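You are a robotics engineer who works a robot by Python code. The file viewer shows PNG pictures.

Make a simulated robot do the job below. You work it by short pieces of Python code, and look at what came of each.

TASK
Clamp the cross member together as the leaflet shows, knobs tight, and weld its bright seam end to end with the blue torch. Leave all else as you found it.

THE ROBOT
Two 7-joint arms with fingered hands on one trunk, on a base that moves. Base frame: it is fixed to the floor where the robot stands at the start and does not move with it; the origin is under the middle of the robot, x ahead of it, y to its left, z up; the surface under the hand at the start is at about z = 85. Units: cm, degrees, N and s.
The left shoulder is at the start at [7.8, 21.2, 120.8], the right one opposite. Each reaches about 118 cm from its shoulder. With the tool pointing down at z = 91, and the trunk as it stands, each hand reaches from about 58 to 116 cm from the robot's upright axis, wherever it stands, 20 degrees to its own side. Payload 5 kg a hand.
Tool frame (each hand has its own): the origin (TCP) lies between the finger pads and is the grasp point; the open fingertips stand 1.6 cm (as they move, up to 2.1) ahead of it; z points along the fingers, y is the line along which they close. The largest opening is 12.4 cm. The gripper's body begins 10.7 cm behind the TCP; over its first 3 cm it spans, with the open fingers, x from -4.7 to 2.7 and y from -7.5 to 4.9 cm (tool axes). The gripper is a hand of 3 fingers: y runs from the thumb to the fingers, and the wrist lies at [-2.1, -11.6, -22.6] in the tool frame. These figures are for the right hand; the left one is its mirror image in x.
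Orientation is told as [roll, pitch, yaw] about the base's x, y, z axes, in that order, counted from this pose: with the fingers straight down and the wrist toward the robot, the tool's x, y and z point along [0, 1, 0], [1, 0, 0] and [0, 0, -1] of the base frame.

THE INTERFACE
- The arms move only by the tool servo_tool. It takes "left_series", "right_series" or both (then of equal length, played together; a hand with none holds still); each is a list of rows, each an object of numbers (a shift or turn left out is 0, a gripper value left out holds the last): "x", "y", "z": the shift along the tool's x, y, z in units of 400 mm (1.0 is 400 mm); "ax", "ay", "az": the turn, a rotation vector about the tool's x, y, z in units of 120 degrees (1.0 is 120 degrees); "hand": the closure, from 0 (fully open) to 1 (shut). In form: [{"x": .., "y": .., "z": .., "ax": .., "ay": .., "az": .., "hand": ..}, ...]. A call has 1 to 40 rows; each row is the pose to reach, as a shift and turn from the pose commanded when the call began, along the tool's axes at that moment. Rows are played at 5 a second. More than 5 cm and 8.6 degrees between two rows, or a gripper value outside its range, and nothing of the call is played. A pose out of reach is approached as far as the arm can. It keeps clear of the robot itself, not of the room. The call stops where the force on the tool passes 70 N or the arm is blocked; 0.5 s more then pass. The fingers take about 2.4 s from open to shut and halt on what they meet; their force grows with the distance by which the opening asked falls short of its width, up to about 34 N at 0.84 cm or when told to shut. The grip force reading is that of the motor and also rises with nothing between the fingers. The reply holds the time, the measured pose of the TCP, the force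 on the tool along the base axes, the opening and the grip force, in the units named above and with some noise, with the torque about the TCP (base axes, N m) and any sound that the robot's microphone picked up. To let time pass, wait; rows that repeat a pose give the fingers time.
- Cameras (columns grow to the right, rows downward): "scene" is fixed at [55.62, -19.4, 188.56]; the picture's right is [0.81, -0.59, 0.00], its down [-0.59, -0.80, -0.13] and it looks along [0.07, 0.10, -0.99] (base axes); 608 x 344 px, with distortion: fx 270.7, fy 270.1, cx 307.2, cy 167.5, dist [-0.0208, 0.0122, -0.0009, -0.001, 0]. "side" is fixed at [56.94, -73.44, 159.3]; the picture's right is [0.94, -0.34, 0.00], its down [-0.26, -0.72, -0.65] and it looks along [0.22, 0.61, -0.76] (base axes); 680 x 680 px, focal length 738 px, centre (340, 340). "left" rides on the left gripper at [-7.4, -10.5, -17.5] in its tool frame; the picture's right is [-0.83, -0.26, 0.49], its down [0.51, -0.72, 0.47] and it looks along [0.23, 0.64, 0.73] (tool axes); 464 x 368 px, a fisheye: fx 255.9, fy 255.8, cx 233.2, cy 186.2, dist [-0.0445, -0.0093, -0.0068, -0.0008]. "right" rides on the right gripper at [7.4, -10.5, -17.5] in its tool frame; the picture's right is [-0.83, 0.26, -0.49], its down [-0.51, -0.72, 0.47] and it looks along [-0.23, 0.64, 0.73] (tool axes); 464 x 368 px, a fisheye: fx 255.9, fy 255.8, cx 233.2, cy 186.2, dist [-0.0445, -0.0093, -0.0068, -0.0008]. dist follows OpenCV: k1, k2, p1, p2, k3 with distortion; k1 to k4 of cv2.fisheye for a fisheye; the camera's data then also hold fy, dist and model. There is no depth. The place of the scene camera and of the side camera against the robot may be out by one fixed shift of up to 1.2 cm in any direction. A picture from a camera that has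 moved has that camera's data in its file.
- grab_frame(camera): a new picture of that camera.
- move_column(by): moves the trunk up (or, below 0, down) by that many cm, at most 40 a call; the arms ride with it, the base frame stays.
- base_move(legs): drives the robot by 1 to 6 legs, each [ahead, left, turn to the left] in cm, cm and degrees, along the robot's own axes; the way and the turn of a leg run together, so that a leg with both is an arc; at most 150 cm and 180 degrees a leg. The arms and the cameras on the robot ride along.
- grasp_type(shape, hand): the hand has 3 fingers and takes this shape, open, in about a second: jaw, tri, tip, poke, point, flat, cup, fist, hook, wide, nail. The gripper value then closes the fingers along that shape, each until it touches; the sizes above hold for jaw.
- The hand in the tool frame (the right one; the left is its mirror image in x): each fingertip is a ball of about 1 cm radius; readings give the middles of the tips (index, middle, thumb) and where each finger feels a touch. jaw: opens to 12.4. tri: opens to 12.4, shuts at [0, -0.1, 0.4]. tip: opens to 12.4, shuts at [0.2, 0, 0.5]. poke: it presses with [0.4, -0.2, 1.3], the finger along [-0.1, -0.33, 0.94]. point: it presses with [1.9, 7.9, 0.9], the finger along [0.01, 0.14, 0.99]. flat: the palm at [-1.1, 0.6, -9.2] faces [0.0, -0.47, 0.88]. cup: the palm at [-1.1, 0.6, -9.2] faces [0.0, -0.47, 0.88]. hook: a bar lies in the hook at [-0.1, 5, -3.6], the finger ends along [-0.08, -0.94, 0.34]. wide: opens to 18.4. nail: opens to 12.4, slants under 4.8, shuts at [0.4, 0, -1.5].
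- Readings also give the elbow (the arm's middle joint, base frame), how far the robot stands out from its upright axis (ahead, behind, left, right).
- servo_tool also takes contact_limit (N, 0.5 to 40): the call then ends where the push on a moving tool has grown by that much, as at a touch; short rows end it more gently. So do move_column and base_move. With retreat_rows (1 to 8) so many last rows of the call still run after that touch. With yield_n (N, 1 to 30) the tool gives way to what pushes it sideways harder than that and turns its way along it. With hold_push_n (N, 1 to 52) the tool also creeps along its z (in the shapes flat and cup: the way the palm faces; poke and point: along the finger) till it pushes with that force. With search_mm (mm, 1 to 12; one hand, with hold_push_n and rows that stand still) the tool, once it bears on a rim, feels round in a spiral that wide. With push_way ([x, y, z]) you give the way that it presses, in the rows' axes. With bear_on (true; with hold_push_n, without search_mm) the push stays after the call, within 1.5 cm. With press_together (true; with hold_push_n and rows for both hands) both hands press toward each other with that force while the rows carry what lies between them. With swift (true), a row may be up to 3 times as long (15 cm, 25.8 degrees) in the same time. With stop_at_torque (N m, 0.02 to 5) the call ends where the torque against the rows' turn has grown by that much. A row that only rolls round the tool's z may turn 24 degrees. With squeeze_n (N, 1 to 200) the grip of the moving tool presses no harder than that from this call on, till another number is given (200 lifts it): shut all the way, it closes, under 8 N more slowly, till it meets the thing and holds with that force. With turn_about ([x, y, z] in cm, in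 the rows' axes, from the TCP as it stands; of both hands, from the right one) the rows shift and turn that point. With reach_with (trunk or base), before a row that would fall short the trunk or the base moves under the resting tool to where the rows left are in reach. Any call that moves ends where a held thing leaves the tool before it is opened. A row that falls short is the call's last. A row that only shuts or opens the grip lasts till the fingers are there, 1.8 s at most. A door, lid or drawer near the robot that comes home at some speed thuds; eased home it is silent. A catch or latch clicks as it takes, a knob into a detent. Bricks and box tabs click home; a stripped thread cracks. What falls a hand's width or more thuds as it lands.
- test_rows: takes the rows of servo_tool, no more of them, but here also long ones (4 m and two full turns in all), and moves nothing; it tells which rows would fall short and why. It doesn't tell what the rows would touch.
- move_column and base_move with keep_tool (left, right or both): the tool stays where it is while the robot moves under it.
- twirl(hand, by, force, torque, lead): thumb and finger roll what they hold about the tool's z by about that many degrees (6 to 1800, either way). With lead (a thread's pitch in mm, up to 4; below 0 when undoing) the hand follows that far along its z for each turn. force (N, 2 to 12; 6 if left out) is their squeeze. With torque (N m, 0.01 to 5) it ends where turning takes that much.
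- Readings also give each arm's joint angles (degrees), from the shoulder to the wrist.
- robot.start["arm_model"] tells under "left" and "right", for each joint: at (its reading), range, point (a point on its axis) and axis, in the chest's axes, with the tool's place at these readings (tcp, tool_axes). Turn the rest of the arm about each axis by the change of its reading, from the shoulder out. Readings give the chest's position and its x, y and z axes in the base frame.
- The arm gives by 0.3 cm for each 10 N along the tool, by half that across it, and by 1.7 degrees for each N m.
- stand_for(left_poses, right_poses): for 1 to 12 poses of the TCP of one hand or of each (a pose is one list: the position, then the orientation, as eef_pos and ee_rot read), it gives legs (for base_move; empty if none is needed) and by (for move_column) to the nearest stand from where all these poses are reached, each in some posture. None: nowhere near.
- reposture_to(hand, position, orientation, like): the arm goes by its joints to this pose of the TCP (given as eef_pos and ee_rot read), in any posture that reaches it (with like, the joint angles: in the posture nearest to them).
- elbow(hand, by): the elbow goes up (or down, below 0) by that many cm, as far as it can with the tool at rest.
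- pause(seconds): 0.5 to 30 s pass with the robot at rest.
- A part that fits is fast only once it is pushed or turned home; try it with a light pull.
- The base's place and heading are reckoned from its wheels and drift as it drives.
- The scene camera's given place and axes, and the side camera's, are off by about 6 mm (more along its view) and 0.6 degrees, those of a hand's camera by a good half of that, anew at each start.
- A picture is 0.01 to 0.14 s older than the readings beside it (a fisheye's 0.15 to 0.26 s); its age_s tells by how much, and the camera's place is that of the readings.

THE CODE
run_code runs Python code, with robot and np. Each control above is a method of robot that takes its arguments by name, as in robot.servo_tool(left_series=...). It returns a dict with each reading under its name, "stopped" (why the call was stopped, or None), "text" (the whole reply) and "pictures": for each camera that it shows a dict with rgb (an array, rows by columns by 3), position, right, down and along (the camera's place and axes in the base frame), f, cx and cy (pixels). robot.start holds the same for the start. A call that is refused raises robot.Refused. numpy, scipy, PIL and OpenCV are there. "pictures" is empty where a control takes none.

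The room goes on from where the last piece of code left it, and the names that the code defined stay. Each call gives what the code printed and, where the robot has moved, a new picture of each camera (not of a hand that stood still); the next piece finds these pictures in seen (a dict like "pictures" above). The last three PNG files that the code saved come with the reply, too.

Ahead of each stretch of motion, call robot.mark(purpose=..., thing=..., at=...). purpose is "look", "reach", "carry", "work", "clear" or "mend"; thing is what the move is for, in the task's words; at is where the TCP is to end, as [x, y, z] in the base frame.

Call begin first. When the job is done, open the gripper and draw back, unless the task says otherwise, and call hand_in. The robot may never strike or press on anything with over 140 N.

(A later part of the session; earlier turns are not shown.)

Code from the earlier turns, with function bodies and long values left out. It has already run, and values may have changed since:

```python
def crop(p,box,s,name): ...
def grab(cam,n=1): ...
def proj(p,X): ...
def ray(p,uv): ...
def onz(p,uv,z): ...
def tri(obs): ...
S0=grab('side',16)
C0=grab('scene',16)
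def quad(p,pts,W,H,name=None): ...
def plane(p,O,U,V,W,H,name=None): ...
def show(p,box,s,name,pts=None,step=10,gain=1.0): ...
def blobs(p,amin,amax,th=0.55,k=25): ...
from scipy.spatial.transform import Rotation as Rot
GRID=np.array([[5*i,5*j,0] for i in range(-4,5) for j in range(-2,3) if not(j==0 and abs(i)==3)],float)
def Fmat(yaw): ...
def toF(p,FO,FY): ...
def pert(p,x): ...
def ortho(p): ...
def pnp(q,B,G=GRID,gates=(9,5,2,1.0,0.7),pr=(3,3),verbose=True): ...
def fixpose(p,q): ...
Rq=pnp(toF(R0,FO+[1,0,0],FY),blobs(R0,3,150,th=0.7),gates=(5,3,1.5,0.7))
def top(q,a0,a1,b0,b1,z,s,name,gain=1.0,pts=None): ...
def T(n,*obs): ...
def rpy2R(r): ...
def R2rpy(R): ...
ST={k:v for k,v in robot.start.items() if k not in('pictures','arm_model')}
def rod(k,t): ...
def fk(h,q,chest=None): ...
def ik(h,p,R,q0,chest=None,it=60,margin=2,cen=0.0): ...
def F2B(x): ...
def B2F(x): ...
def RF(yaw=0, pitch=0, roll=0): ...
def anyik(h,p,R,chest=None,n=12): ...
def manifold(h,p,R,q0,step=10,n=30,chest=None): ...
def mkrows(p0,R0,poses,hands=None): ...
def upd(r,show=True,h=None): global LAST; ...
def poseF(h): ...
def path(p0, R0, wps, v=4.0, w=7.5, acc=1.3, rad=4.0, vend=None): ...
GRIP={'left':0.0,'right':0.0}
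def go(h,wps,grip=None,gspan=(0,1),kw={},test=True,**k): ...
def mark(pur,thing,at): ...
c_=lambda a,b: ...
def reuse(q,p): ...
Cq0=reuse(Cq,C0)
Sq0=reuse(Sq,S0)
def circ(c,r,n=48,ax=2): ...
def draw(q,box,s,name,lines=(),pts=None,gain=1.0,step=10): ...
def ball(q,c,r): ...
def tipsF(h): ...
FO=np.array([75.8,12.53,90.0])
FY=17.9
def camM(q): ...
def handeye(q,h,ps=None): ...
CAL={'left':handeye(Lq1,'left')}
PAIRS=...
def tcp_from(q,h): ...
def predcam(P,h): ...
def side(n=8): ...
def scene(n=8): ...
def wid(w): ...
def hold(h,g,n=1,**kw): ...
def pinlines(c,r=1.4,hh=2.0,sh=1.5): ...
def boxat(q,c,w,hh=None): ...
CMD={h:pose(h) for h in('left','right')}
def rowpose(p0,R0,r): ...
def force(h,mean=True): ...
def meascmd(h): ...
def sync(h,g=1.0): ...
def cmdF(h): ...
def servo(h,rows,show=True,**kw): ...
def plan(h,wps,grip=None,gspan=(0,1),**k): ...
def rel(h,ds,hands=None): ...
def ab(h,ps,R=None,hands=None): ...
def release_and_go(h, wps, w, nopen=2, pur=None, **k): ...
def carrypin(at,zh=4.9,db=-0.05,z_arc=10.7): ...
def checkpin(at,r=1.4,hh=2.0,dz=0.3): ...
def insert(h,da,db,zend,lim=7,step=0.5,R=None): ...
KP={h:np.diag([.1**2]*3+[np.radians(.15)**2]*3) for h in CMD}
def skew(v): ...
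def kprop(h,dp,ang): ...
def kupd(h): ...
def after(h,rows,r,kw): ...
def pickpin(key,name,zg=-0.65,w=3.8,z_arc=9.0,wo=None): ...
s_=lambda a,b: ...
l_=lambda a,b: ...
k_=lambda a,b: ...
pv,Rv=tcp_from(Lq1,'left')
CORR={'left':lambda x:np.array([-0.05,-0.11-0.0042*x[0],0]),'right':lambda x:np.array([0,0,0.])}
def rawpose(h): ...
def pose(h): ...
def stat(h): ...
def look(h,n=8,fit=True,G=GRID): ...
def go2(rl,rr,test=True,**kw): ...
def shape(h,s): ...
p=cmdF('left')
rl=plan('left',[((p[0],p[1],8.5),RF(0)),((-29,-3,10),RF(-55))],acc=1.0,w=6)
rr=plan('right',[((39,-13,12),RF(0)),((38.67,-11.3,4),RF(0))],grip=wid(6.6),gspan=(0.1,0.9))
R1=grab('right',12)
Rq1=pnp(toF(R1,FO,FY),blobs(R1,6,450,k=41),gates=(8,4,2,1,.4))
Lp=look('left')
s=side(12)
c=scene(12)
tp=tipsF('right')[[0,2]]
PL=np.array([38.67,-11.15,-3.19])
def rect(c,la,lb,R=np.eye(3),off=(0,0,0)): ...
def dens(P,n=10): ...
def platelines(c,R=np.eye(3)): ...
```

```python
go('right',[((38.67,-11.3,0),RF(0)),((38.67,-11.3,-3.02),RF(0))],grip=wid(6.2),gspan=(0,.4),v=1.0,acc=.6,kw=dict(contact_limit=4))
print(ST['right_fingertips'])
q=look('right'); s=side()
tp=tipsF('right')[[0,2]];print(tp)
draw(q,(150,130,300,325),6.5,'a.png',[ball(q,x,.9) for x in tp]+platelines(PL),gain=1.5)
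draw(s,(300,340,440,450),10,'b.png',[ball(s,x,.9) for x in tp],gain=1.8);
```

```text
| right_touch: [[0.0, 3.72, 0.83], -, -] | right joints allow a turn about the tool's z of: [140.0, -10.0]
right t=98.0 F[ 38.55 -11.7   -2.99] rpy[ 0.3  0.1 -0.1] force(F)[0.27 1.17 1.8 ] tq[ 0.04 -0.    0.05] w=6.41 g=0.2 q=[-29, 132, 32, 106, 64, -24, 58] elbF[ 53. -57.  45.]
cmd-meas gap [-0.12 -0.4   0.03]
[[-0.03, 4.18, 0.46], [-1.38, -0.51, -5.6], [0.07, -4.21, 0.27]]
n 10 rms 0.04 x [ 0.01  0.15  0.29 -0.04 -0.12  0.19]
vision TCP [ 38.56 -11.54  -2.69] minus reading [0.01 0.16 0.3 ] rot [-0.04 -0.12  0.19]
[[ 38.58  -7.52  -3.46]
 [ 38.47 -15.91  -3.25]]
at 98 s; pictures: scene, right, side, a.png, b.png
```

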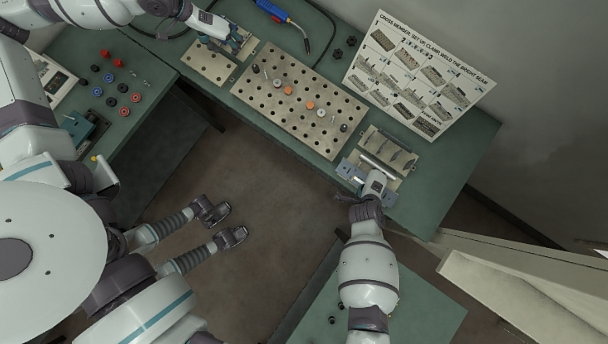

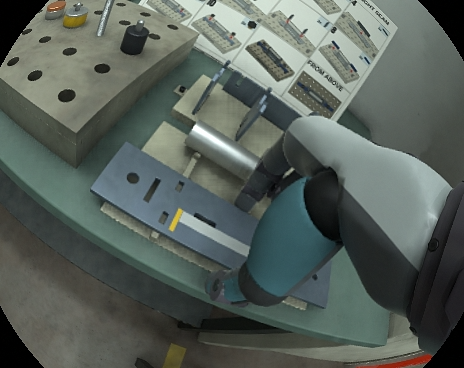

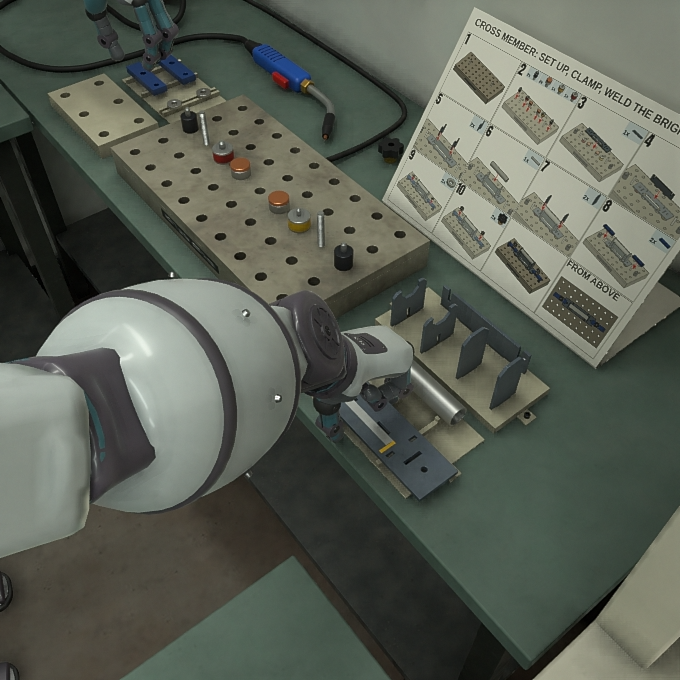

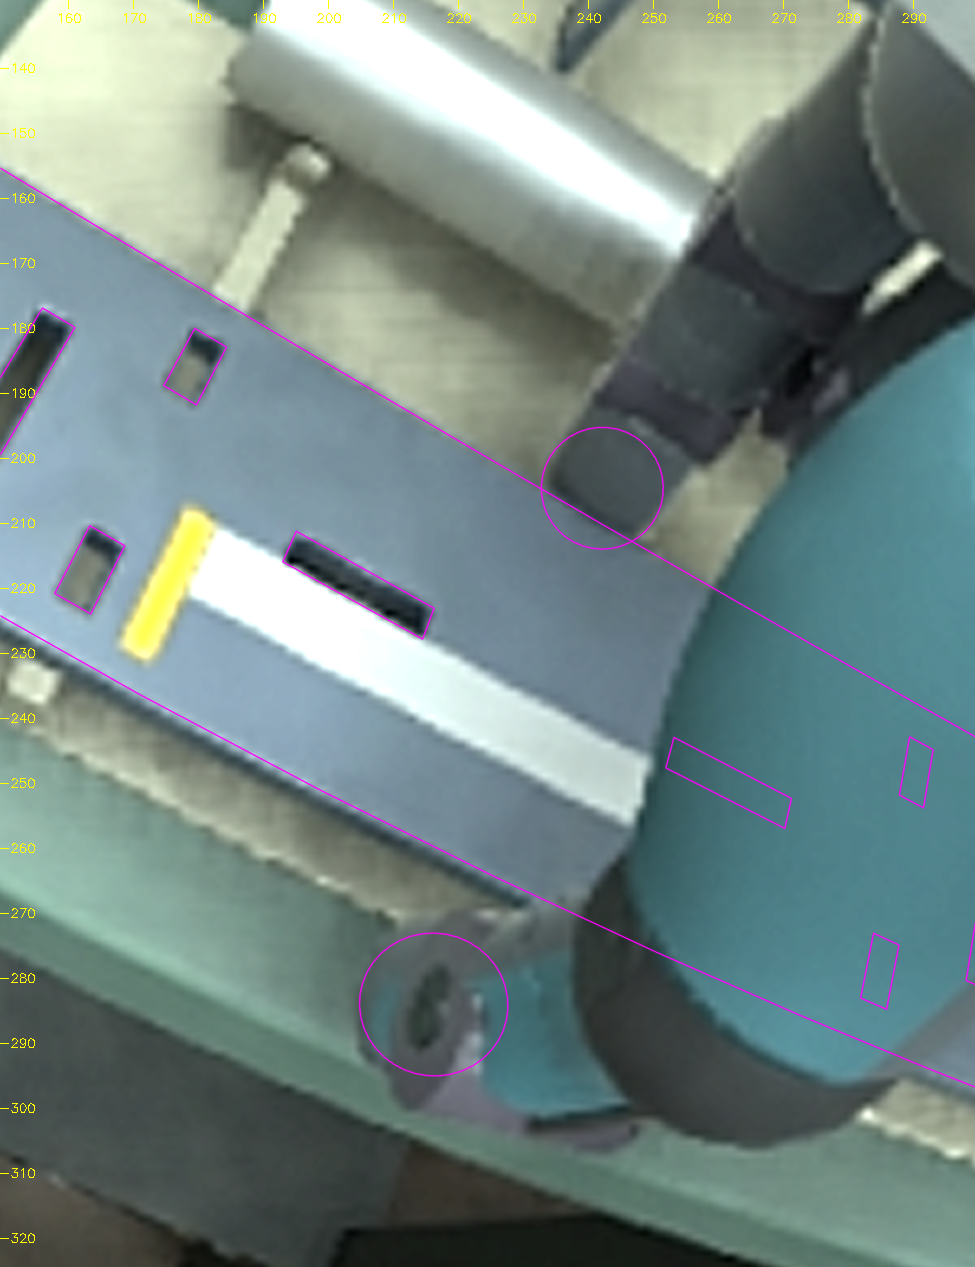

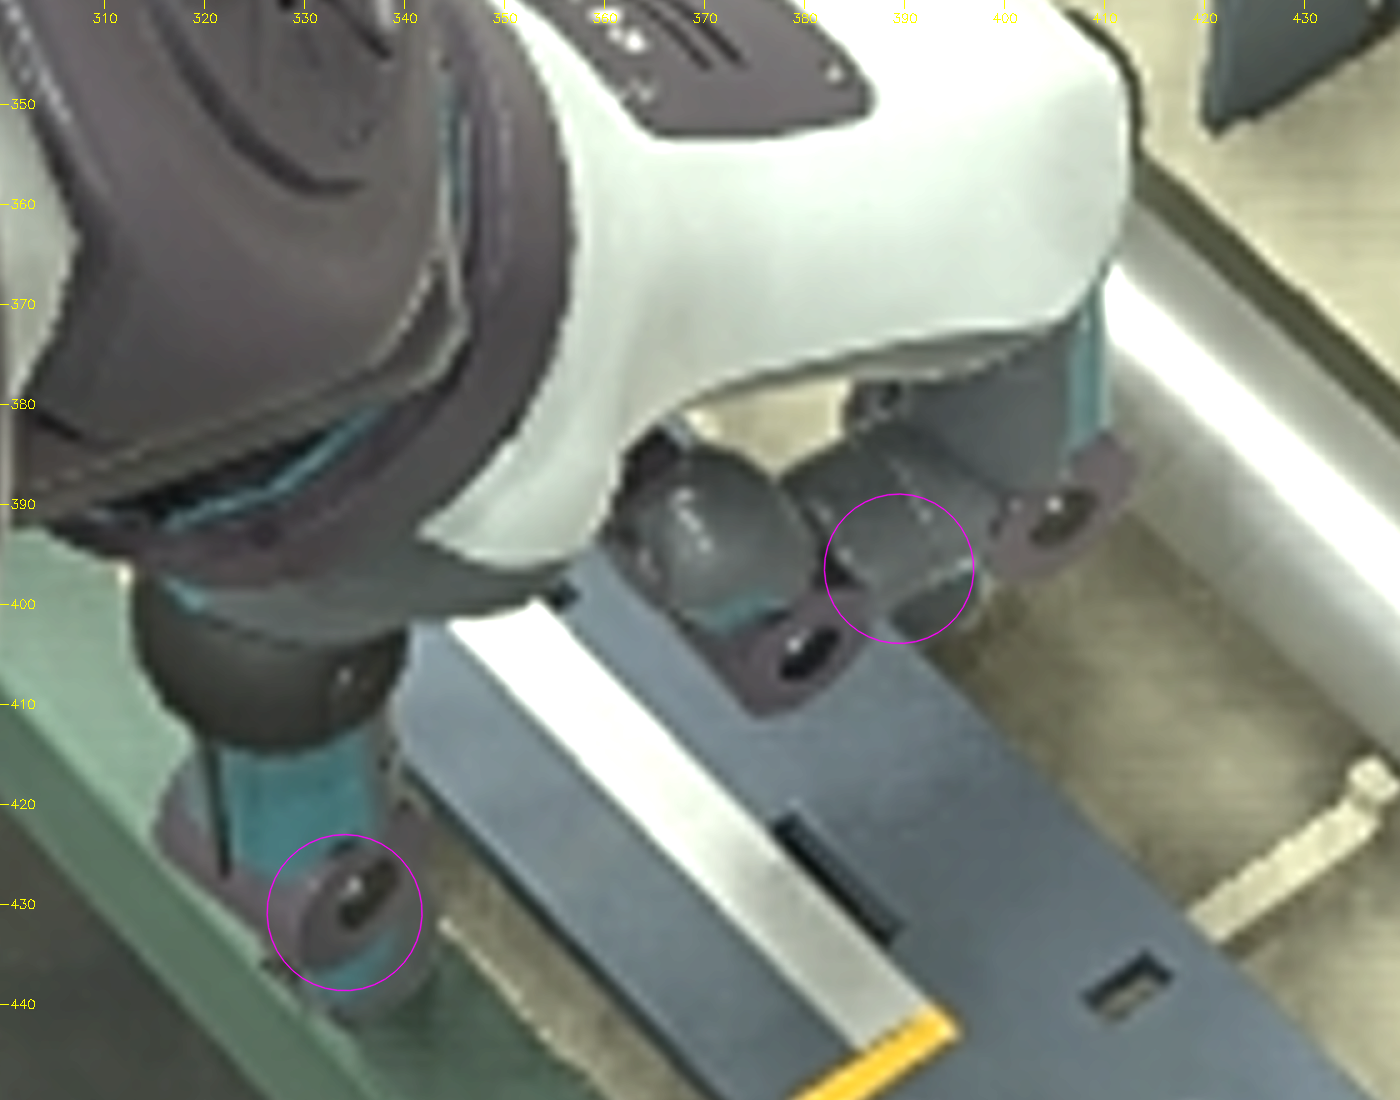

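```python
servo('right',rel('right',[(.1,.22,-.25),(.1,.33,-.27),(.1,.33,-.27),(.1,.33,-.27),(.1,.33,-.27)],[wid(6.2),wid(5.8),1,1,1]),squeeze_n=32)
print(ST['right_fingertips'])
q=look('right'); s=side()
tp=tipsF('right')[[0,2]];print(tp)
draw(q,(80,110,340,325),5.5,'a.png',platelines(PL),gain=1.5);
```

```text
| left_mean force: [-0.1, 0.17, 0.26] | right_mean force: [1.29, -0.16, 5.28] | right_touch: [[0.21, 3.12, 0.68], -, [0.0, -2.77, 0.39]] | right joints allow a turn about the tool's z of: [140.0, -10.0]
right t=99.9 F[ 38.67 -11.26  -3.02] rpy[ 0.5 -0.6 -0.2] force(F)[0.55 1.18 5.28] tq[ 0.33 -0.01 -0.12] w=4.97 g=32.5 q=[-30, 132, 32, 106, 63, -24, 58] elbF[ 53. -57.  45.]
[[0.08, 3.53, 0.54], [-1.2, -0.45, -6.81], [0.0, -3.49, 0.37]]
n 8 rms 0.04 x [-0.06  0.12 -0.04 -0.13 -0.28  0.14]
vision TCP [ 38.67 -11.16  -3.05] minus reading [ 0.    0.1  -0.03] rot [-0.13 -0.28  0.14]
[[ 38.59  -7.73  -3.52]
 [ 38.65 -14.75  -3.43]]
at 100 s; pictures: scene, right, side, a.png
```

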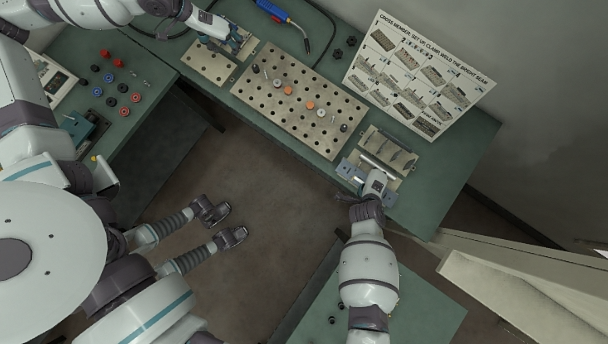

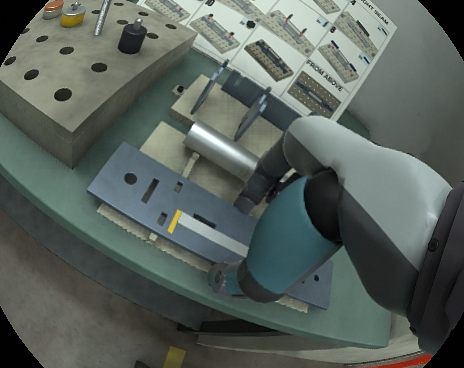

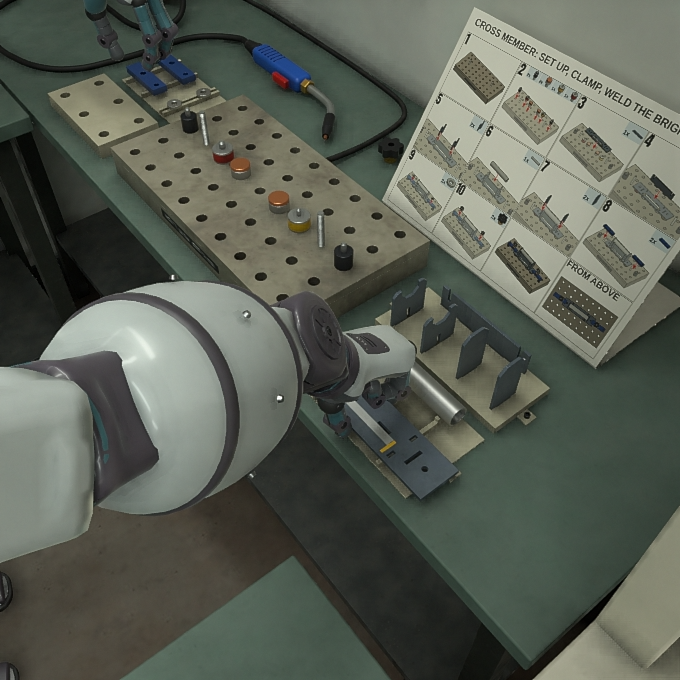

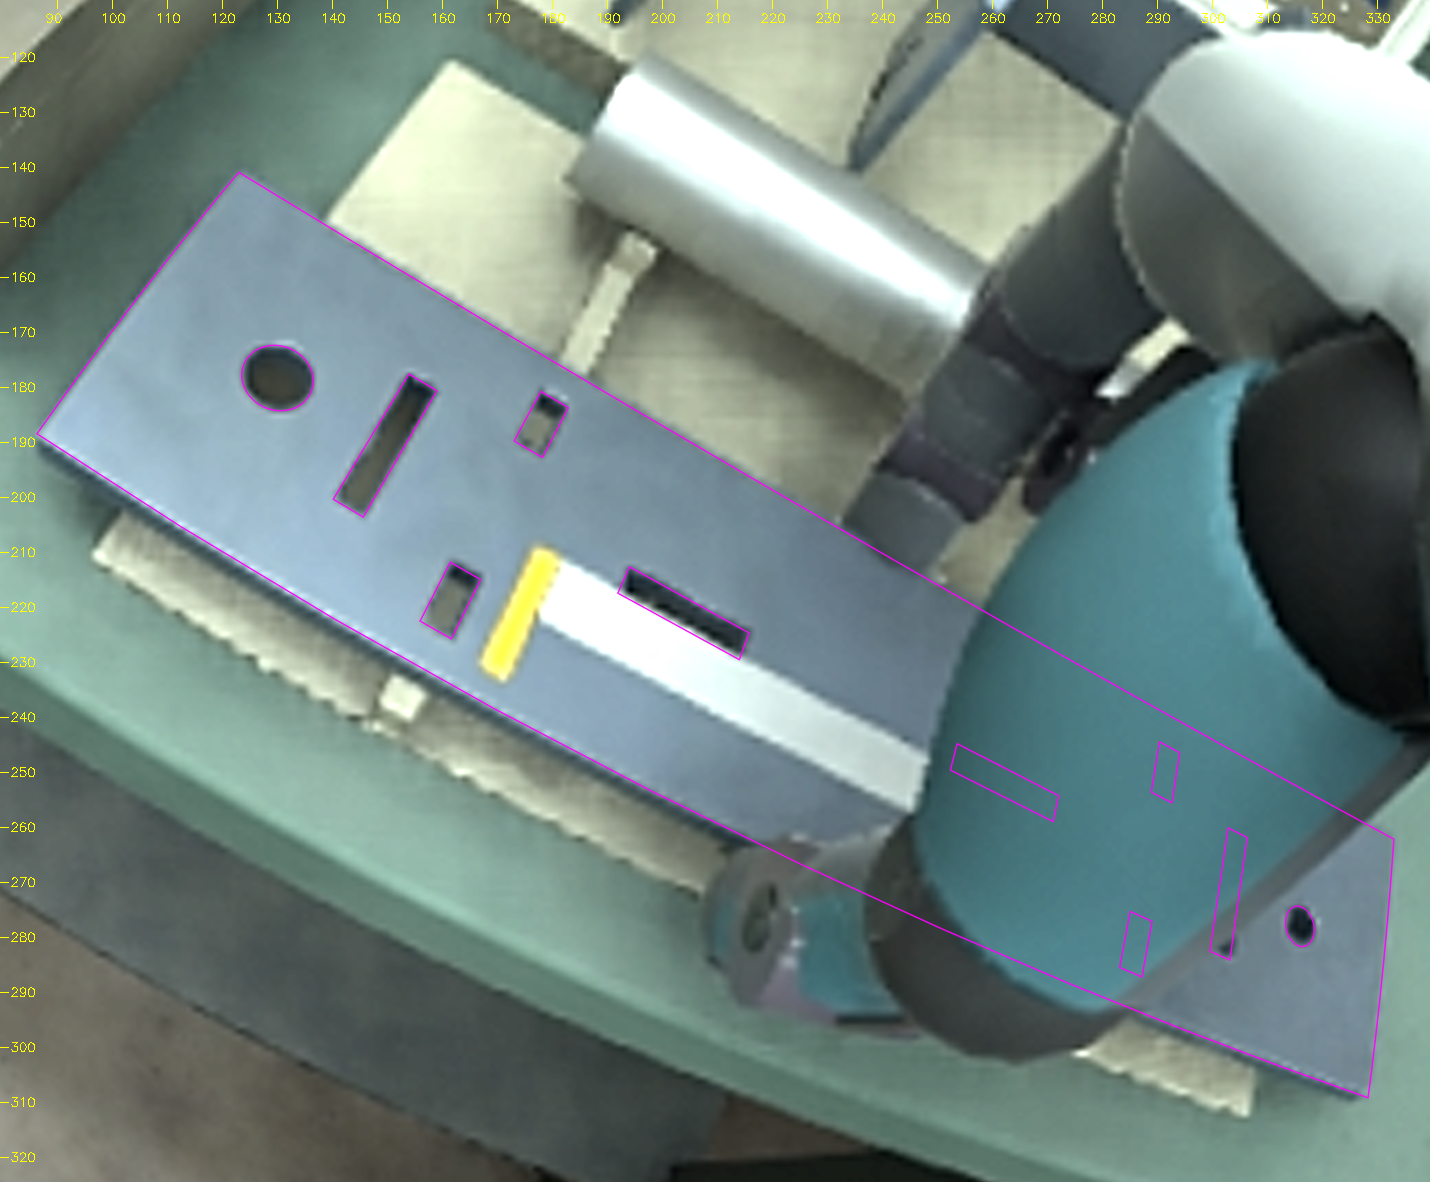

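```python
mark('carry','base plate',(0,0,2.6))
p=cmdF('right');print(p)
go('right',[((p[0],p[1],8),RF(0)),((14,-4,10),RF(0)),((0,0,9),RF(0)),((0,0,5.2),RF(0))],acc=0.5,v=3.2,rad=5)
print(ST['right_fingertips'])
q=look('right'); s=side(); Lp=reuse(Lp,grab('left',8))
pv,Rv=tcp_from(q,'right')
c=pv+[0,0,-0.17]
draw(q,(70,110,350,335),5,'a.png',platelines(c),gain=1.3)
draw(s,(170,90,370,260),7,'b.png',platelines(c),gain=1.5)
draw(Lp,(220,10,340,150),9,'c.png',platelines(c),gain=1.5);
```

```text
[ 38.66 -11.32  -3.24]
right hand would fall short: row 17, 18, 19, 20, 21, 22, 23, 24 (row 17: joint 2 at its end (1 is at the shoulder); short by 1.9 cm and 0.0 degrees; another posture of the arm reaches the last pose; with reach_with the robot looks for a place from which the rows are in reach)
right fingertips at the last pose, as now bent (base frame): [[79.5, 13.8, 94.7], [76.0, 11.3, 102.0], [72.8, 11.5, 94.8]]
Traceback (most recent call last):
  File "code40", line 4, in <module>
    go('right',[((p[0],p[1],8),RF(0)),((14,-4,10),RF(0)),((0,0,9),RF(0)),((0,0,5.2),RF(0))],acc=0.5,v=3.2,rad=5)
    ~~^^^^^^^^^^^^^^^^^^^^^^^^^^^^^^^^^^^^^^^^^^^^^^^^^^^^^^^^^^^^^^^^^^^^^^^^^^^^^^^^^^^^^^^^^^^^^^^^^^^^^^^^^^
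  File "code11", line 60, in go
    if 'every row is in reach' not in t['text']: print(t['text']); raise Exception('out of reach')
                                                                   ^^^^^^^^^^^^^^^^^^^^^^^^^^^^^^^
Exception: out of reach
at 100 s; pictures: scene, side
```

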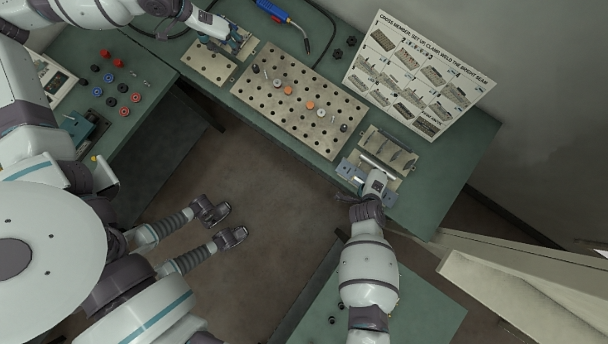

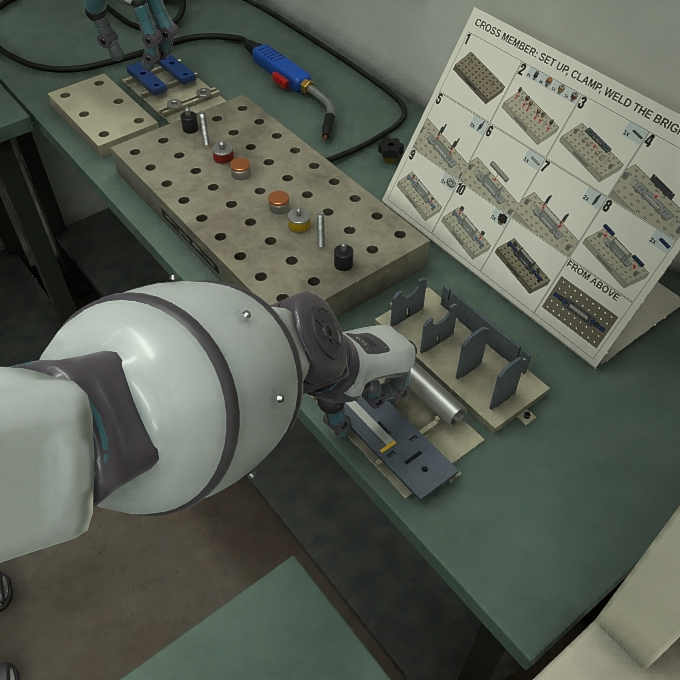

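```python
q0=ST['right_joint angles'];P,Q,_,_=fk('right',q0)
print('here')
for q in manifold('right',P,Q,q0,step=15): print(q.round(0),B2F(fk('right',q)[2][3]).round(0))
for nm,x,y in [('fix',(0,0,3),0),('fix90',(-6,0,7),90),('rack90',(41,2,1),90),('rack-90',(41,2,1),-90),('fix-90',(-6,0,7),-90)]:
    sols=anyik('right',F2B(x),RF(y),n=30); print(nm)
    for q in sorted(sols,key=lambda q:q[0]): print('  ',q.round(0),B2F(fk('right',q)[2][3]).round(0))
```

```text
here
[-21. 147.  13. 106.  36.  -9.  99.] [ 46. -51.  53.]
[-22. 145.  16. 106.  45. -11.  88.] [ 47. -52.  52.]
[-24. 141.  19. 106.  53. -14.  77.] [ 49. -53.  51.]
[-26. 137.  25. 106.  60. -18.  67.] [ 51. -55.  48.]
[-30. 132.  32. 106.  63. -24.  58.] [ 53. -57.  45.]
[-35. 127.  42. 106.  65. -29.  52.] [ 55. -59.  41.]
[-42. 123.  52. 106.  65. -35.  47.] [ 56. -60.  37.]
[-50. 121.  63. 106.  64. -39.  44.] [ 57. -61.  34.]
[-59. 119.  74. 106.  63. -44.  40.] [ 58. -62.  30.]
[-66. 118.  83. 106.  62. -47.  38.] [ 58. -63.  28.]
fix
   [  62.  -21.  -17.  101.  -11. -101.   -0.] [  3. -44.  -5.]
   [  65.  -13.  -23.  101.   -2. -102.    9.] [  9. -43.  -5.]
   [  68.   -8.  -28.  101.    3. -102.   15.] [ 13. -42.  -4.]
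   [ 81.   9. -48. 101.  25. -96.  38.] [ 28. -40.   3.]
   [ 82.  10. -50. 101.  26. -95.  39.] [ 29. -39.   4.]
   [  97.   19.  -68.  101. -140.   85. -126.] [ 36. -38.  14.]
   [ 98.  19. -69. 101.  41. -85.  54.] [ 36. -37.  14.]
   [104.  21. -77. 101.  45. -80.  60.] [ 38. -37.  19.]
   [ 137.   16. -118.  101. -117.   52.  -99.] [ 35. -35.  43.]
   [ 141.   14. -122.  101.   65.  -48.   84.] [ 34. -35.  46.]
   [ 148.    9. -132.  101.   68.  -40.   89.] [ 29. -36.  51.]
   [ 156.   -0. -144.  101. -109.   27.  -82.] [ 21. -36.  57.]
   [ 157.   -1. -145.  101.   71.  -26.   99.] [ 21. -36.  57.]
fix90
   [  83.  -11.  -23.   75.   54. -112.  -56.] [ 13. -34.   5.]
   [  83.  -11.  -23.   75.   54. -112.  -56.] [ 14. -34.   6.]
   [  83.  -11.  -23.   75.   55. -112.  -56.] [ 14. -34.   6.]
   [  85.   -7.  -29.   75.   61. -108.  -54.] [ 17. -34.   6.]
   [  86.   -6.  -30.   75. -117.  107.  127.] [ 17. -34.   7.]
   [  86.   -5.  -31.   75.   64. -106.  -53.] [ 18. -34.   7.]
   [  87.   -4.  -34.   75.   67. -104.  -52.] [ 19. -34.   8.]
   [  87.   -3.  -34.   75. -113.  104.  129.] [ 20. -34.   8.]
   [ 92.   2. -44.  75.  77. -97. -49.] [ 24. -33.  10.]
   [ 94.   4. -48.  75.  81. -93. -48.] [ 26. -33.  12.]
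   [ 99.   8. -57.  75. -91.  87. 132.] [ 29. -33.  15.]
   [103.  10. -65.  75.  95. -81. -48.] [ 31. -33.  19.]
   [ 138.    8. -121.   75.  -26.   50.  109.] [ 29. -33.  44.]
   [ 141.    6. -127.   75.  162.  -49.  -76.] [ 28. -33.  46.]
   [ 141.    6. -127.   75.  -17.   49.  103.] [ 27. -33.  46.]
rack90
   [  99.   17.  -24.   37. -113.  111.   83.] [ 37. -37.  17.]
   [  99.   18.  -25.   37.   68. -110.  -97.] [ 37. -37.  17.]
   [ 101.   21.  -37.   37.   79. -107.  -96.] [ 39. -38.  19.]
   [ 103.   23.  -48.   37.   90. -103.  -96.] [ 40. -38.  20.]
   [ 103.   23.  -48.   37.   90. -103.  -96.] [ 40. -38.  20.]
   [104.  24. -50.  37. -88. 102.  84.] [ 41. -38.  21.]
   [105.  24. -55.  37. -84. 101.  84.] [ 41. -39.  21.]
   [106.  25. -58.  37. -82. 100.  84.] [ 41. -39.  22.]
   [107.  26. -63.  37. -77.  99.  84.] [ 42. -39.  22.]
   [112.  27. -79.  37. 116. -94. -98.] [ 42. -39.  25.]
   [ 115.   -8.   90.   37.  -62. -112. -132.] [ 23. -29.  27.]
   [ 117.   -8.   95.   37.  -67. -111. -133.] [ 23. -29.  28.]
   [ 118.   -8.   99.   37.  -70. -110. -134.] [ 23. -29.  28.]
   [120.  -7. 106.  37. 103. 108.  46.] [ 23. -29.  30.]
   [ 122.   26. -114.   37.  -34.   87.   75.] [ 42. -38.  31.]
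   [123.  -6. 118.  37.  91. 104.  45.] [ 24. -29.  32.]
   [125.  -5. 124.  37.  85. 102.  45.] [ 25. -29.  33.]
   [ 125.   24. -125.   37.  -23.   85.   72.] [ 41. -38.  33.]
   [ 127.   23. -131.   37.  162.  -84. -109.] [ 41. -37.  34.]
   [ 129.   -1.  143.   37. -113.  -95. -133.] [ 27. -30.  36.]
rack-90
   [  79.    2.  -11.   75.  151.  113. -116.] [ 24. -39.   2.]
   [  80.  -17.   18.   75.  120.   97. -132.] [ 10. -35.   4.]
   [ 82. -20.  22.  75. -64. -94.  47.] [  8. -34.   5.]
   [ 104.   30.  -72.   75.   39. -109.  106.] [ 44. -42.  20.]
   [ 105.   30.  -73.   75. -140.  109.  -73.] [ 44. -42.  20.]
   [ 106.   31.  -76.   75.   42. -107.  108.] [ 45. -42.  22.]
   [ 110.   31.  -83.   75. -133.  105.  -69.] [ 45. -42.  24.]
   [ 127.   30. -111.   75.   68.  -92.  119.] [ 44. -40.  35.]
   [ 143.   18. -145.   75.  -87.   72.  -58.] [ 37. -37.  46.]
fix-90
   [ 126.   -5. -101.   73.   80. -113.  146.] [ 18. -28.  36.]
   [ 126.   -5. -101.   73. -100.  113.  -34.] [ 18. -28.  36.]
   [ 127.   -6. -102.   73.  -98.  112.  -34.] [ 18. -28.  36.]
   [ 132.   -7. -108.   73.   88. -107.  147.] [ 17. -28.  40.]
at 100 s; pictures: none, as the robot has not moved
```

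```python
show(S0,(540,480,680,680),5,'a.png',gain=1.3); show(C0,(410,210,608,344),6,'b.png',gain=1.3)
print(tri([(Sq0,(598,623)),(Cq0,(438,271))]),tri([(Sq0,(598,623)),(Cq0,(453,250))]))
qn=np.array(ST['right_joint angles'])
def sim(qa,qb,h='right',n=11,pr=False):
    out=[]
    for u in np.linspace(0,1,n):
        q=qa+(qb-qa)*u; P,Q,pts,_=fk(h,q); Qf=Fmat(FY).T@Q; Pf=B2F(P)
        out.append(np.r_[Pf,np.degrees(np.arccos(-Qf[2,2])),Pf[2]-12.5*abs(Qf[2,0]),B2F(pts[3]),B2F(pts[5])])
    return np.array(out)
for A in [(38.7,-11.3,12),(38.7,-14,16)]:
    qa,e=ik('right',F2B(A),RF(0),qn)
    for B in [(30,-11,14),(12,-8,14),(0,-3,14)]:
        best=[]
        qb0,e=ik('right',F2B(B),RF(0),[125,25,-100,100,60,-65,75])
        for qb in manifold('right',F2B(B),RF(0),qb0,step=12):
            o=sim(qa,qb); d=np.array(B)-A; t=np.clip((o[:,:3]-A)@d/(d@d),0,1); dev=np.linalg.norm(o[:,:3]-A-t[:,None]*d,axis=1).max()
            best.append((dev,o[:,3].max(),o[:,4].min(),qb))
        best.sort(key=lambda x:x[0])
        print(A,qa.round(0),B)
        for b in best[:3]: print('   ',np.round(b[:3],1),b[3].round(0))
```

```text
(array([ 70.96, -21.25,  14.39]), [array([-49. ,   7.6]), array([12. , -2.8])]) (array([ 72.35, -15.07,   8.13]), [array([-1.7,  0.5]), array([ 0.4, -0.2])])
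(38.7, -11.3, 12) [-11. 135.  26. 108.  93. -27.  37.] (30, -11, 14)
    [30.2  8.4  4.3] [ 89.  47. -42. 113.  58. -89.  31.]
    [30.2  7.2  4.1] [ 84.  42. -34. 113.  54. -94.  28.]
    [30.4  9.7  4.3] [ 94.  50. -49. 113.  61. -84.  34.]
(38.7, -11.3, 12) [-11. 135.  26. 108.  93. -27.  37.] (12, -8, 14)
    [26.1 55.1 -4.9] [ 170.   17. -146.  115.   79.  -27.   81.]
    [26.7 52.4 -4.6] [ 167.   21. -142.  115.   78.  -31.   79.]
    [27.6 48.1 -4. ] [ 163.   26. -136.  115.   77.  -38.   77.]
(38.7, -11.3, 12) [-11. 135.  26. 108.  93. -27.  37.] (0, -3, 14)
    [26.3 65.  -5.6] [ 169.    1. -144.  106.   90.  -25.   84.]
    [26.6 60.7 -5.8] [ 165.    6. -138.  106.   85.  -32.   83.]
    [27.1 56.3 -5.9] [ 161.   11. -132.  106.   82.  -39.   82.]
(38.7, -14, 16) [ -5. 133.  25. 111.  97. -30.  34.] (30, -11, 14)
    [26.6  8.6  5.5] [ 89.  47. -42. 113.  58. -89.  31.]
    [26.7  7.4  5.4] [ 84.  42. -34. 113.  54. -94.  28.]
    [26.7 10.   5.6] [ 94.  50. -49. 113.  61. -84.  34.]
(38.7, -14, 16) [ -5. 133.  25. 111.  97. -30.  34.] (12, -8, 14)
    [22.3 54.7 -2.4] [ 170.   17. -146.  115.   79.  -27.   81.]
    [22.5 52.1 -2.2] [ 167.   21. -142.  115.   78.  -31.   79.]
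    [23.3 47.9 -1.7] [ 163.   26. -136.  115.   77.  -38.   77.]
(38.7, -14, 16) [ -5. 133.  25. 111.  97. -30.  34.] (0, -3, 14)
    [22.3 64.4 -2.6] [ 169.    1. -144.  106.   90.  -25.   84.]
    [22.7 60.2 -3. ] [ 165.    6. -138.  106.   85.  -32.   83.]
    [22.9 56.  -3.2] [ 161.   11. -132.  106.   82.  -39.   82.]
at 100 s; pictures: a.png, b.png
```

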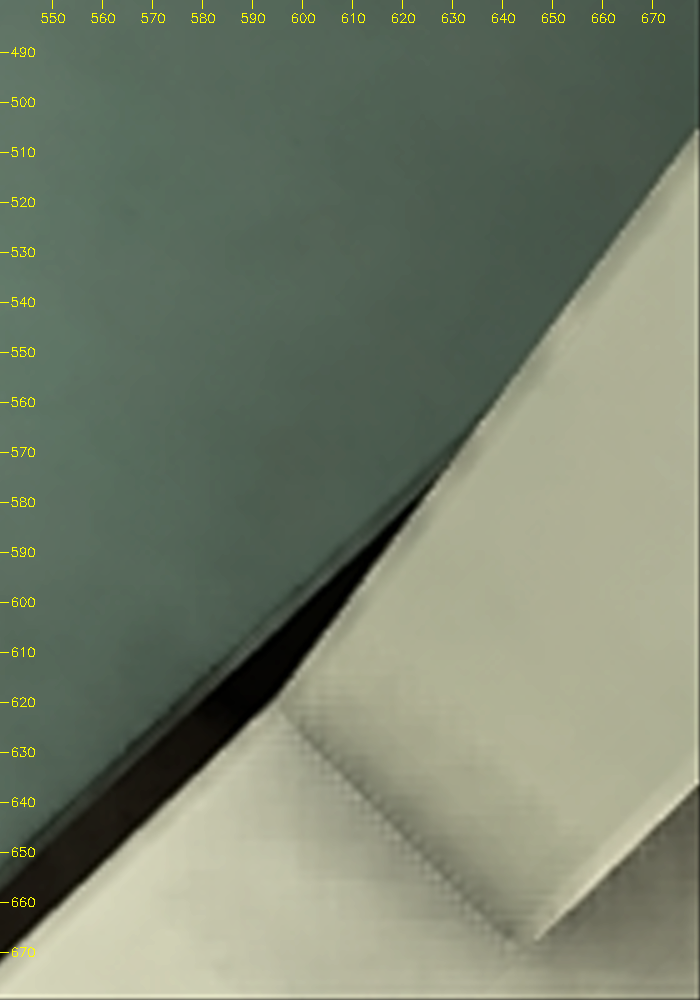

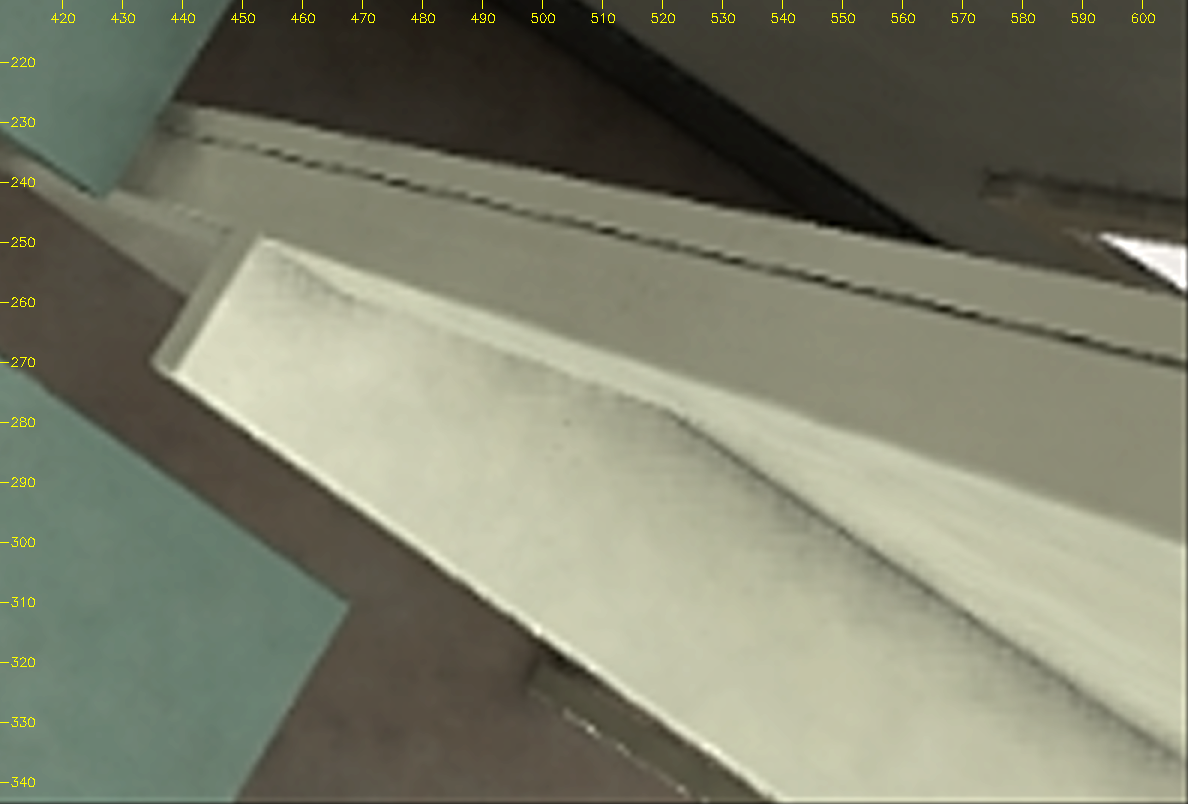

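```python
res=[]
for A in [(40,-16,12),(42,-20,12),(42,-24,12),(38,-22,14),(45,-24,14)]:
    qa,e=ik('right',F2B(A),RF(0),qn)
    for B in [(36,-20,14),(30,-18,14),(22,-16,14),(14,-13,14)]:
        qb0,e=ik('right',F2B(B),RF(0),[125,25,-100,100,60,-65,75])
        for qb in manifold('right',F2B(B),RF(0),qb0,step=15):
            o=sim(qa,qb); d=np.array(B)-A; t=np.clip((o[:,:3]-A)@d/(d@d),0,1); dev=np.linalg.norm(o[:,:3]-A-t[:,None]*d,axis=1).max()
            res.append((dev,o[:,3].max(),o[:,2].min(),o[-1,7],A,B,qa,qb))
ok=[r for r in res if r[0]<19 and r[3]>20]
ok.sort(key=lambda r:r[0]+r[1]*.5)
for r in ok[:14]: print(np.round(r[:4],1),r[4],r[5],r[6].round(0),r[7].round(0))
print(sim(ok[0][6],ok[0][7]).round(0))
```

```text
[10.3  6.2 10.3 21.7] (45, -24, 14) (36, -20, 14) [  9. 119.  12. 118.  94. -33.  25.] [ 90.  65. -47. 121.  68. -78.  32.]
[10.7  7.4 10.3 25. ] (45, -24, 14) (36, -20, 14) [  9. 119.  12. 118.  94. -33.  25.] [ 99.  68. -57. 121.  70. -74.  33.]
[11.6  5.7 10.3 21.7] (42, -24, 12) (36, -20, 14) [  5. 118.  16. 121.  86. -34.  34.] [ 90.  65. -47. 121.  68. -78.  32.]
[10.   9.6  8.9 23.4] (45, -24, 14) (30, -18, 14) [  9. 119.  12. 118.  94. -33.  25.] [ 99.  61. -58. 123.  66. -79.  40.]
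[12.   6.9 10.2 25. ] (42, -24, 12) (36, -20, 14) [  5. 118.  16. 121.  86. -34.  34.] [ 99.  68. -57. 121.  70. -74.  33.]
[11.   9.   8.8 23.4] (42, -24, 12) (30, -18, 14) [  5. 118.  16. 121.  86. -34.  34.] [ 99.  61. -58. 123.  66. -79.  40.]
[11.2  8.8 10.2 27.9] (45, -24, 14) (36, -20, 14) [  9. 119.  12. 118.  94. -33.  25.] [108.  70. -68. 121.  72. -70.  35.]
[10.4 11.2  9.  27. ] (45, -24, 14) (30, -18, 14) [  9. 119.  12. 118.  94. -33.  25.] [108.  63. -68. 123.  67. -74.  42.]
[ 9.9 12.7  6.8 21.5] (45, -24, 14) (22, -16, 14) [  9. 119.  12. 118.  94. -33.  25.] [100.  51. -58. 124.  60. -86.  48.]
[12.4  8.3 10.1 27.9] (42, -24, 12) (36, -20, 14) [  5. 118.  16. 121.  86. -34.  34.] [108.  70. -68. 121.  72. -70.  35.]
[11.3 10.6  8.8 27. ] (42, -24, 12) (30, -18, 14) [  5. 118.  16. 121.  86. -34.  34.] [108.  63. -68. 123.  67. -74.  42.]
[10.6 11.9  6.8 21.5] (42, -24, 12) (22, -16, 14) [  5. 118.  16. 121.  86. -34.  34.] [100.  51. -58. 124.  60. -86.  48.]
[11.6 10.4 10.  30.5] (45, -24, 14) (36, -20, 14) [  9. 119.  12. 118.  94. -33.  25.] [117.  71. -79. 121.  73. -67.  36.]
[10.7 13.   8.9 30.3] (45, -24, 14) (30, -18, 14) [  9. 119.  12. 118.  94. -33.  25.] [117.  64. -79. 123.  69. -70.  44.]
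[[ 45. -24.  14.   1.  14.  54. -77.  52.  47. -36.  37.]
 [ 49. -27.  15.   1.  15.  55. -81.  49.  50. -39.  37.]
 [ 51. -29.  14.   1.  14.  56. -84.  45.  52. -41.  37.]
 [ 52. -31.  13.   2.  13.  57. -87.  41.  53. -43.  36.]
 [ 52. -31.  12.   4.  12.  57. -87.  37.  53. -43.  35.]
 [ 51. -31.  11.   5.  10.  58. -87.  32.  53. -43.  34.]
 [ 49. -29.  11.   6.   9.  58. -85.  29.  51. -42.  33.]
 [ 47. -27.  10.   6.   9.  58. -82.  25.  49. -39.  33.]
 [ 43. -25.  11.   5.  10.  59. -78.  23.  46. -37.  33.]
 [ 40. -22.  12.   3.  11.  58. -73.  22.  43. -34.  35.]
 [ 36. -20.  14.   1.  14.  58. -68.  22.  38. -32.  37.]]
at 100 s; pictures: none, as the robot has not moved
```

```python
mark('carry','base plate',(42,-23,13))
p=cmdF('right')
go('right',[((p[0],p[1],4),RF(0)),((42,-23,13),RF(0))],acc=0.45,v=3.0,rad=3.5)
print(ST['right_fingertips'])
q=look('right'); s=side()
pv,Rv=tcp_from(q,'right')
c=pv+[0,0,-0.17]
draw(q,(70,110,350,335),5,'a.png',platelines(c),gain=1.3);
```

```text
| right_touch: [[0.18, 2.93, 0.48], -, [0.17, -2.87, 0.4]] | right joints allow a turn about the tool's z of: [150.0, -190.0]
right t=103.1 F[ 42.09 -22.77  12.93] rpy[ 0.   0.3 -0.1] force(F)[-0.13 -0.06 -6.6 ] tq[ 0.02  0.03 -0.01] w=4.77 g=32.1 q=[2, 118, 20, 119, 87, -36, 33] elbF[ 55. -75.  49.]
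[[0.22, 3.63, 0.44], [-1.32, -0.24, -7.1], [0.24, -3.54, 0.34]]
n 31 rms 0.06 x [ 0.03 -0.    0.01  0.06 -0.07  0.06]
vision TCP [ 42.13 -22.74  12.96] minus reading [0.04 0.02 0.03] rot [ 0.06 -0.07  0.06]
at 103 s; pictures: scene, right, side, a.png
```

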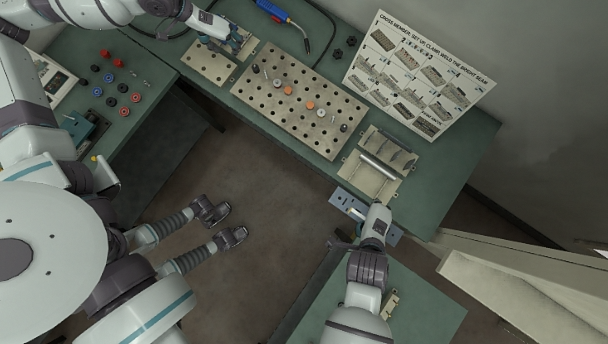

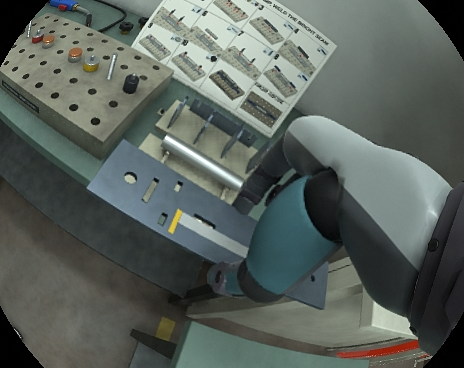

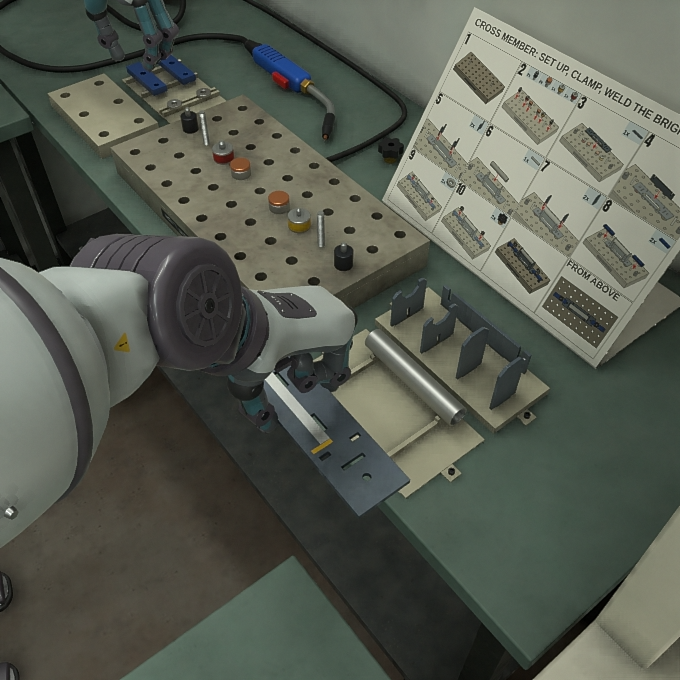

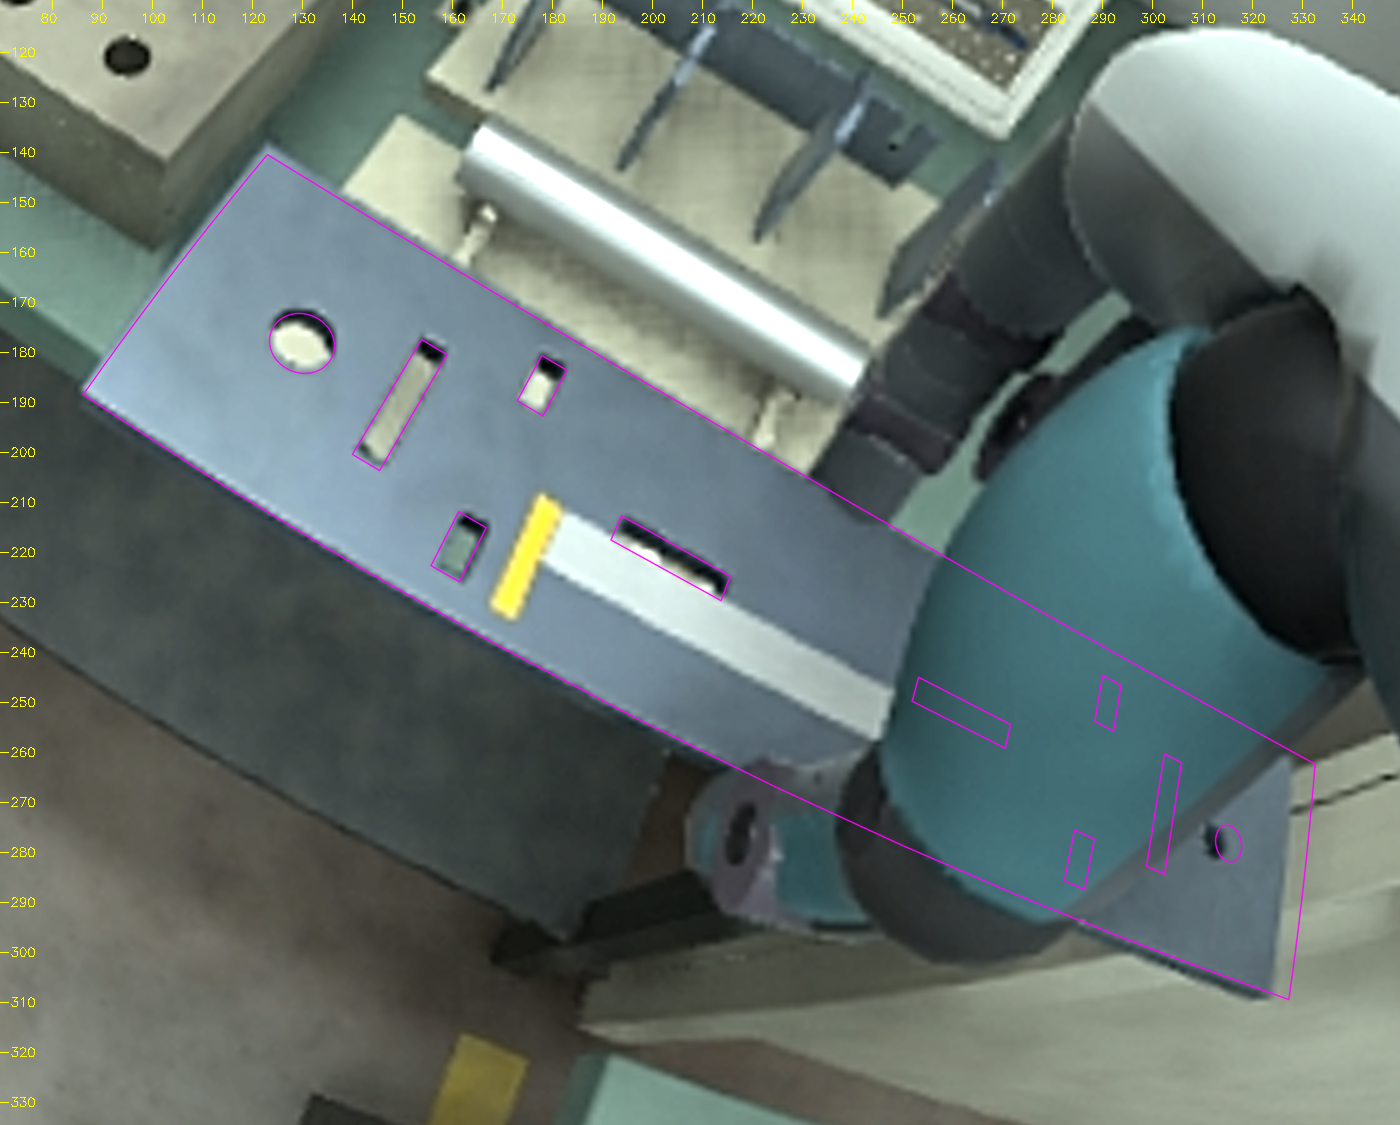

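```python
def repost(h,x,R,like):
    r=upd(robot.reposture_to(hand=h,position=[float(v) for v in F2B(x)],orientation=[float(v) for v in R2rpy(R)],like=[float(v) for v in like]),h=h)
    CMD[h]=pose(h); KP[h]=np.diag([.12**2]*3+[np.radians(.2)**2]*3); return r
mark('carry','base plate',(30,-18,15))
repost('right',(30,-18,15),RF(0),[112,63,-73,123,68,-72,43])
print(ST['right_fingertips'])
q=look('right')
pv,Rv=tcp_from(q,'right')
draw(q,(70,110,350,335),5,'a.png',platelines(pv+[0,0,-0.17]),gain=1.3);
```

```text
| right_touch: [[-0.01, 3.0, 0.5], -, [0.14, -2.84, 0.43]]
right t=110.8 F[ 30.04 -18.13  14.9 ] rpy[ 0.2 -0.3 -0.3] force(F)[-1.51 -0.77 -6.2 ] tq[ 0.03 -0.03  0.  ] w=4.67 g=32.1 q=[-6, 130, 32, 123, 79, -37, 55] elbF[ 51. -65.  55.]
[[-0.07, 3.61, 0.52], [-1.32, -0.24, -7.1], [0.19, -3.66, 0.46]]
n 32 rms 0.06 x [-0.04  0.05  0.21 -0.24 -0.32  0.21]
vision TCP [ 30.05 -18.13  15.1 ] minus reading [ 0.01 -0.    0.2 ] rot [-0.24 -0.32  0.21]
at 111 s; pictures: scene, right, side, a.png
```

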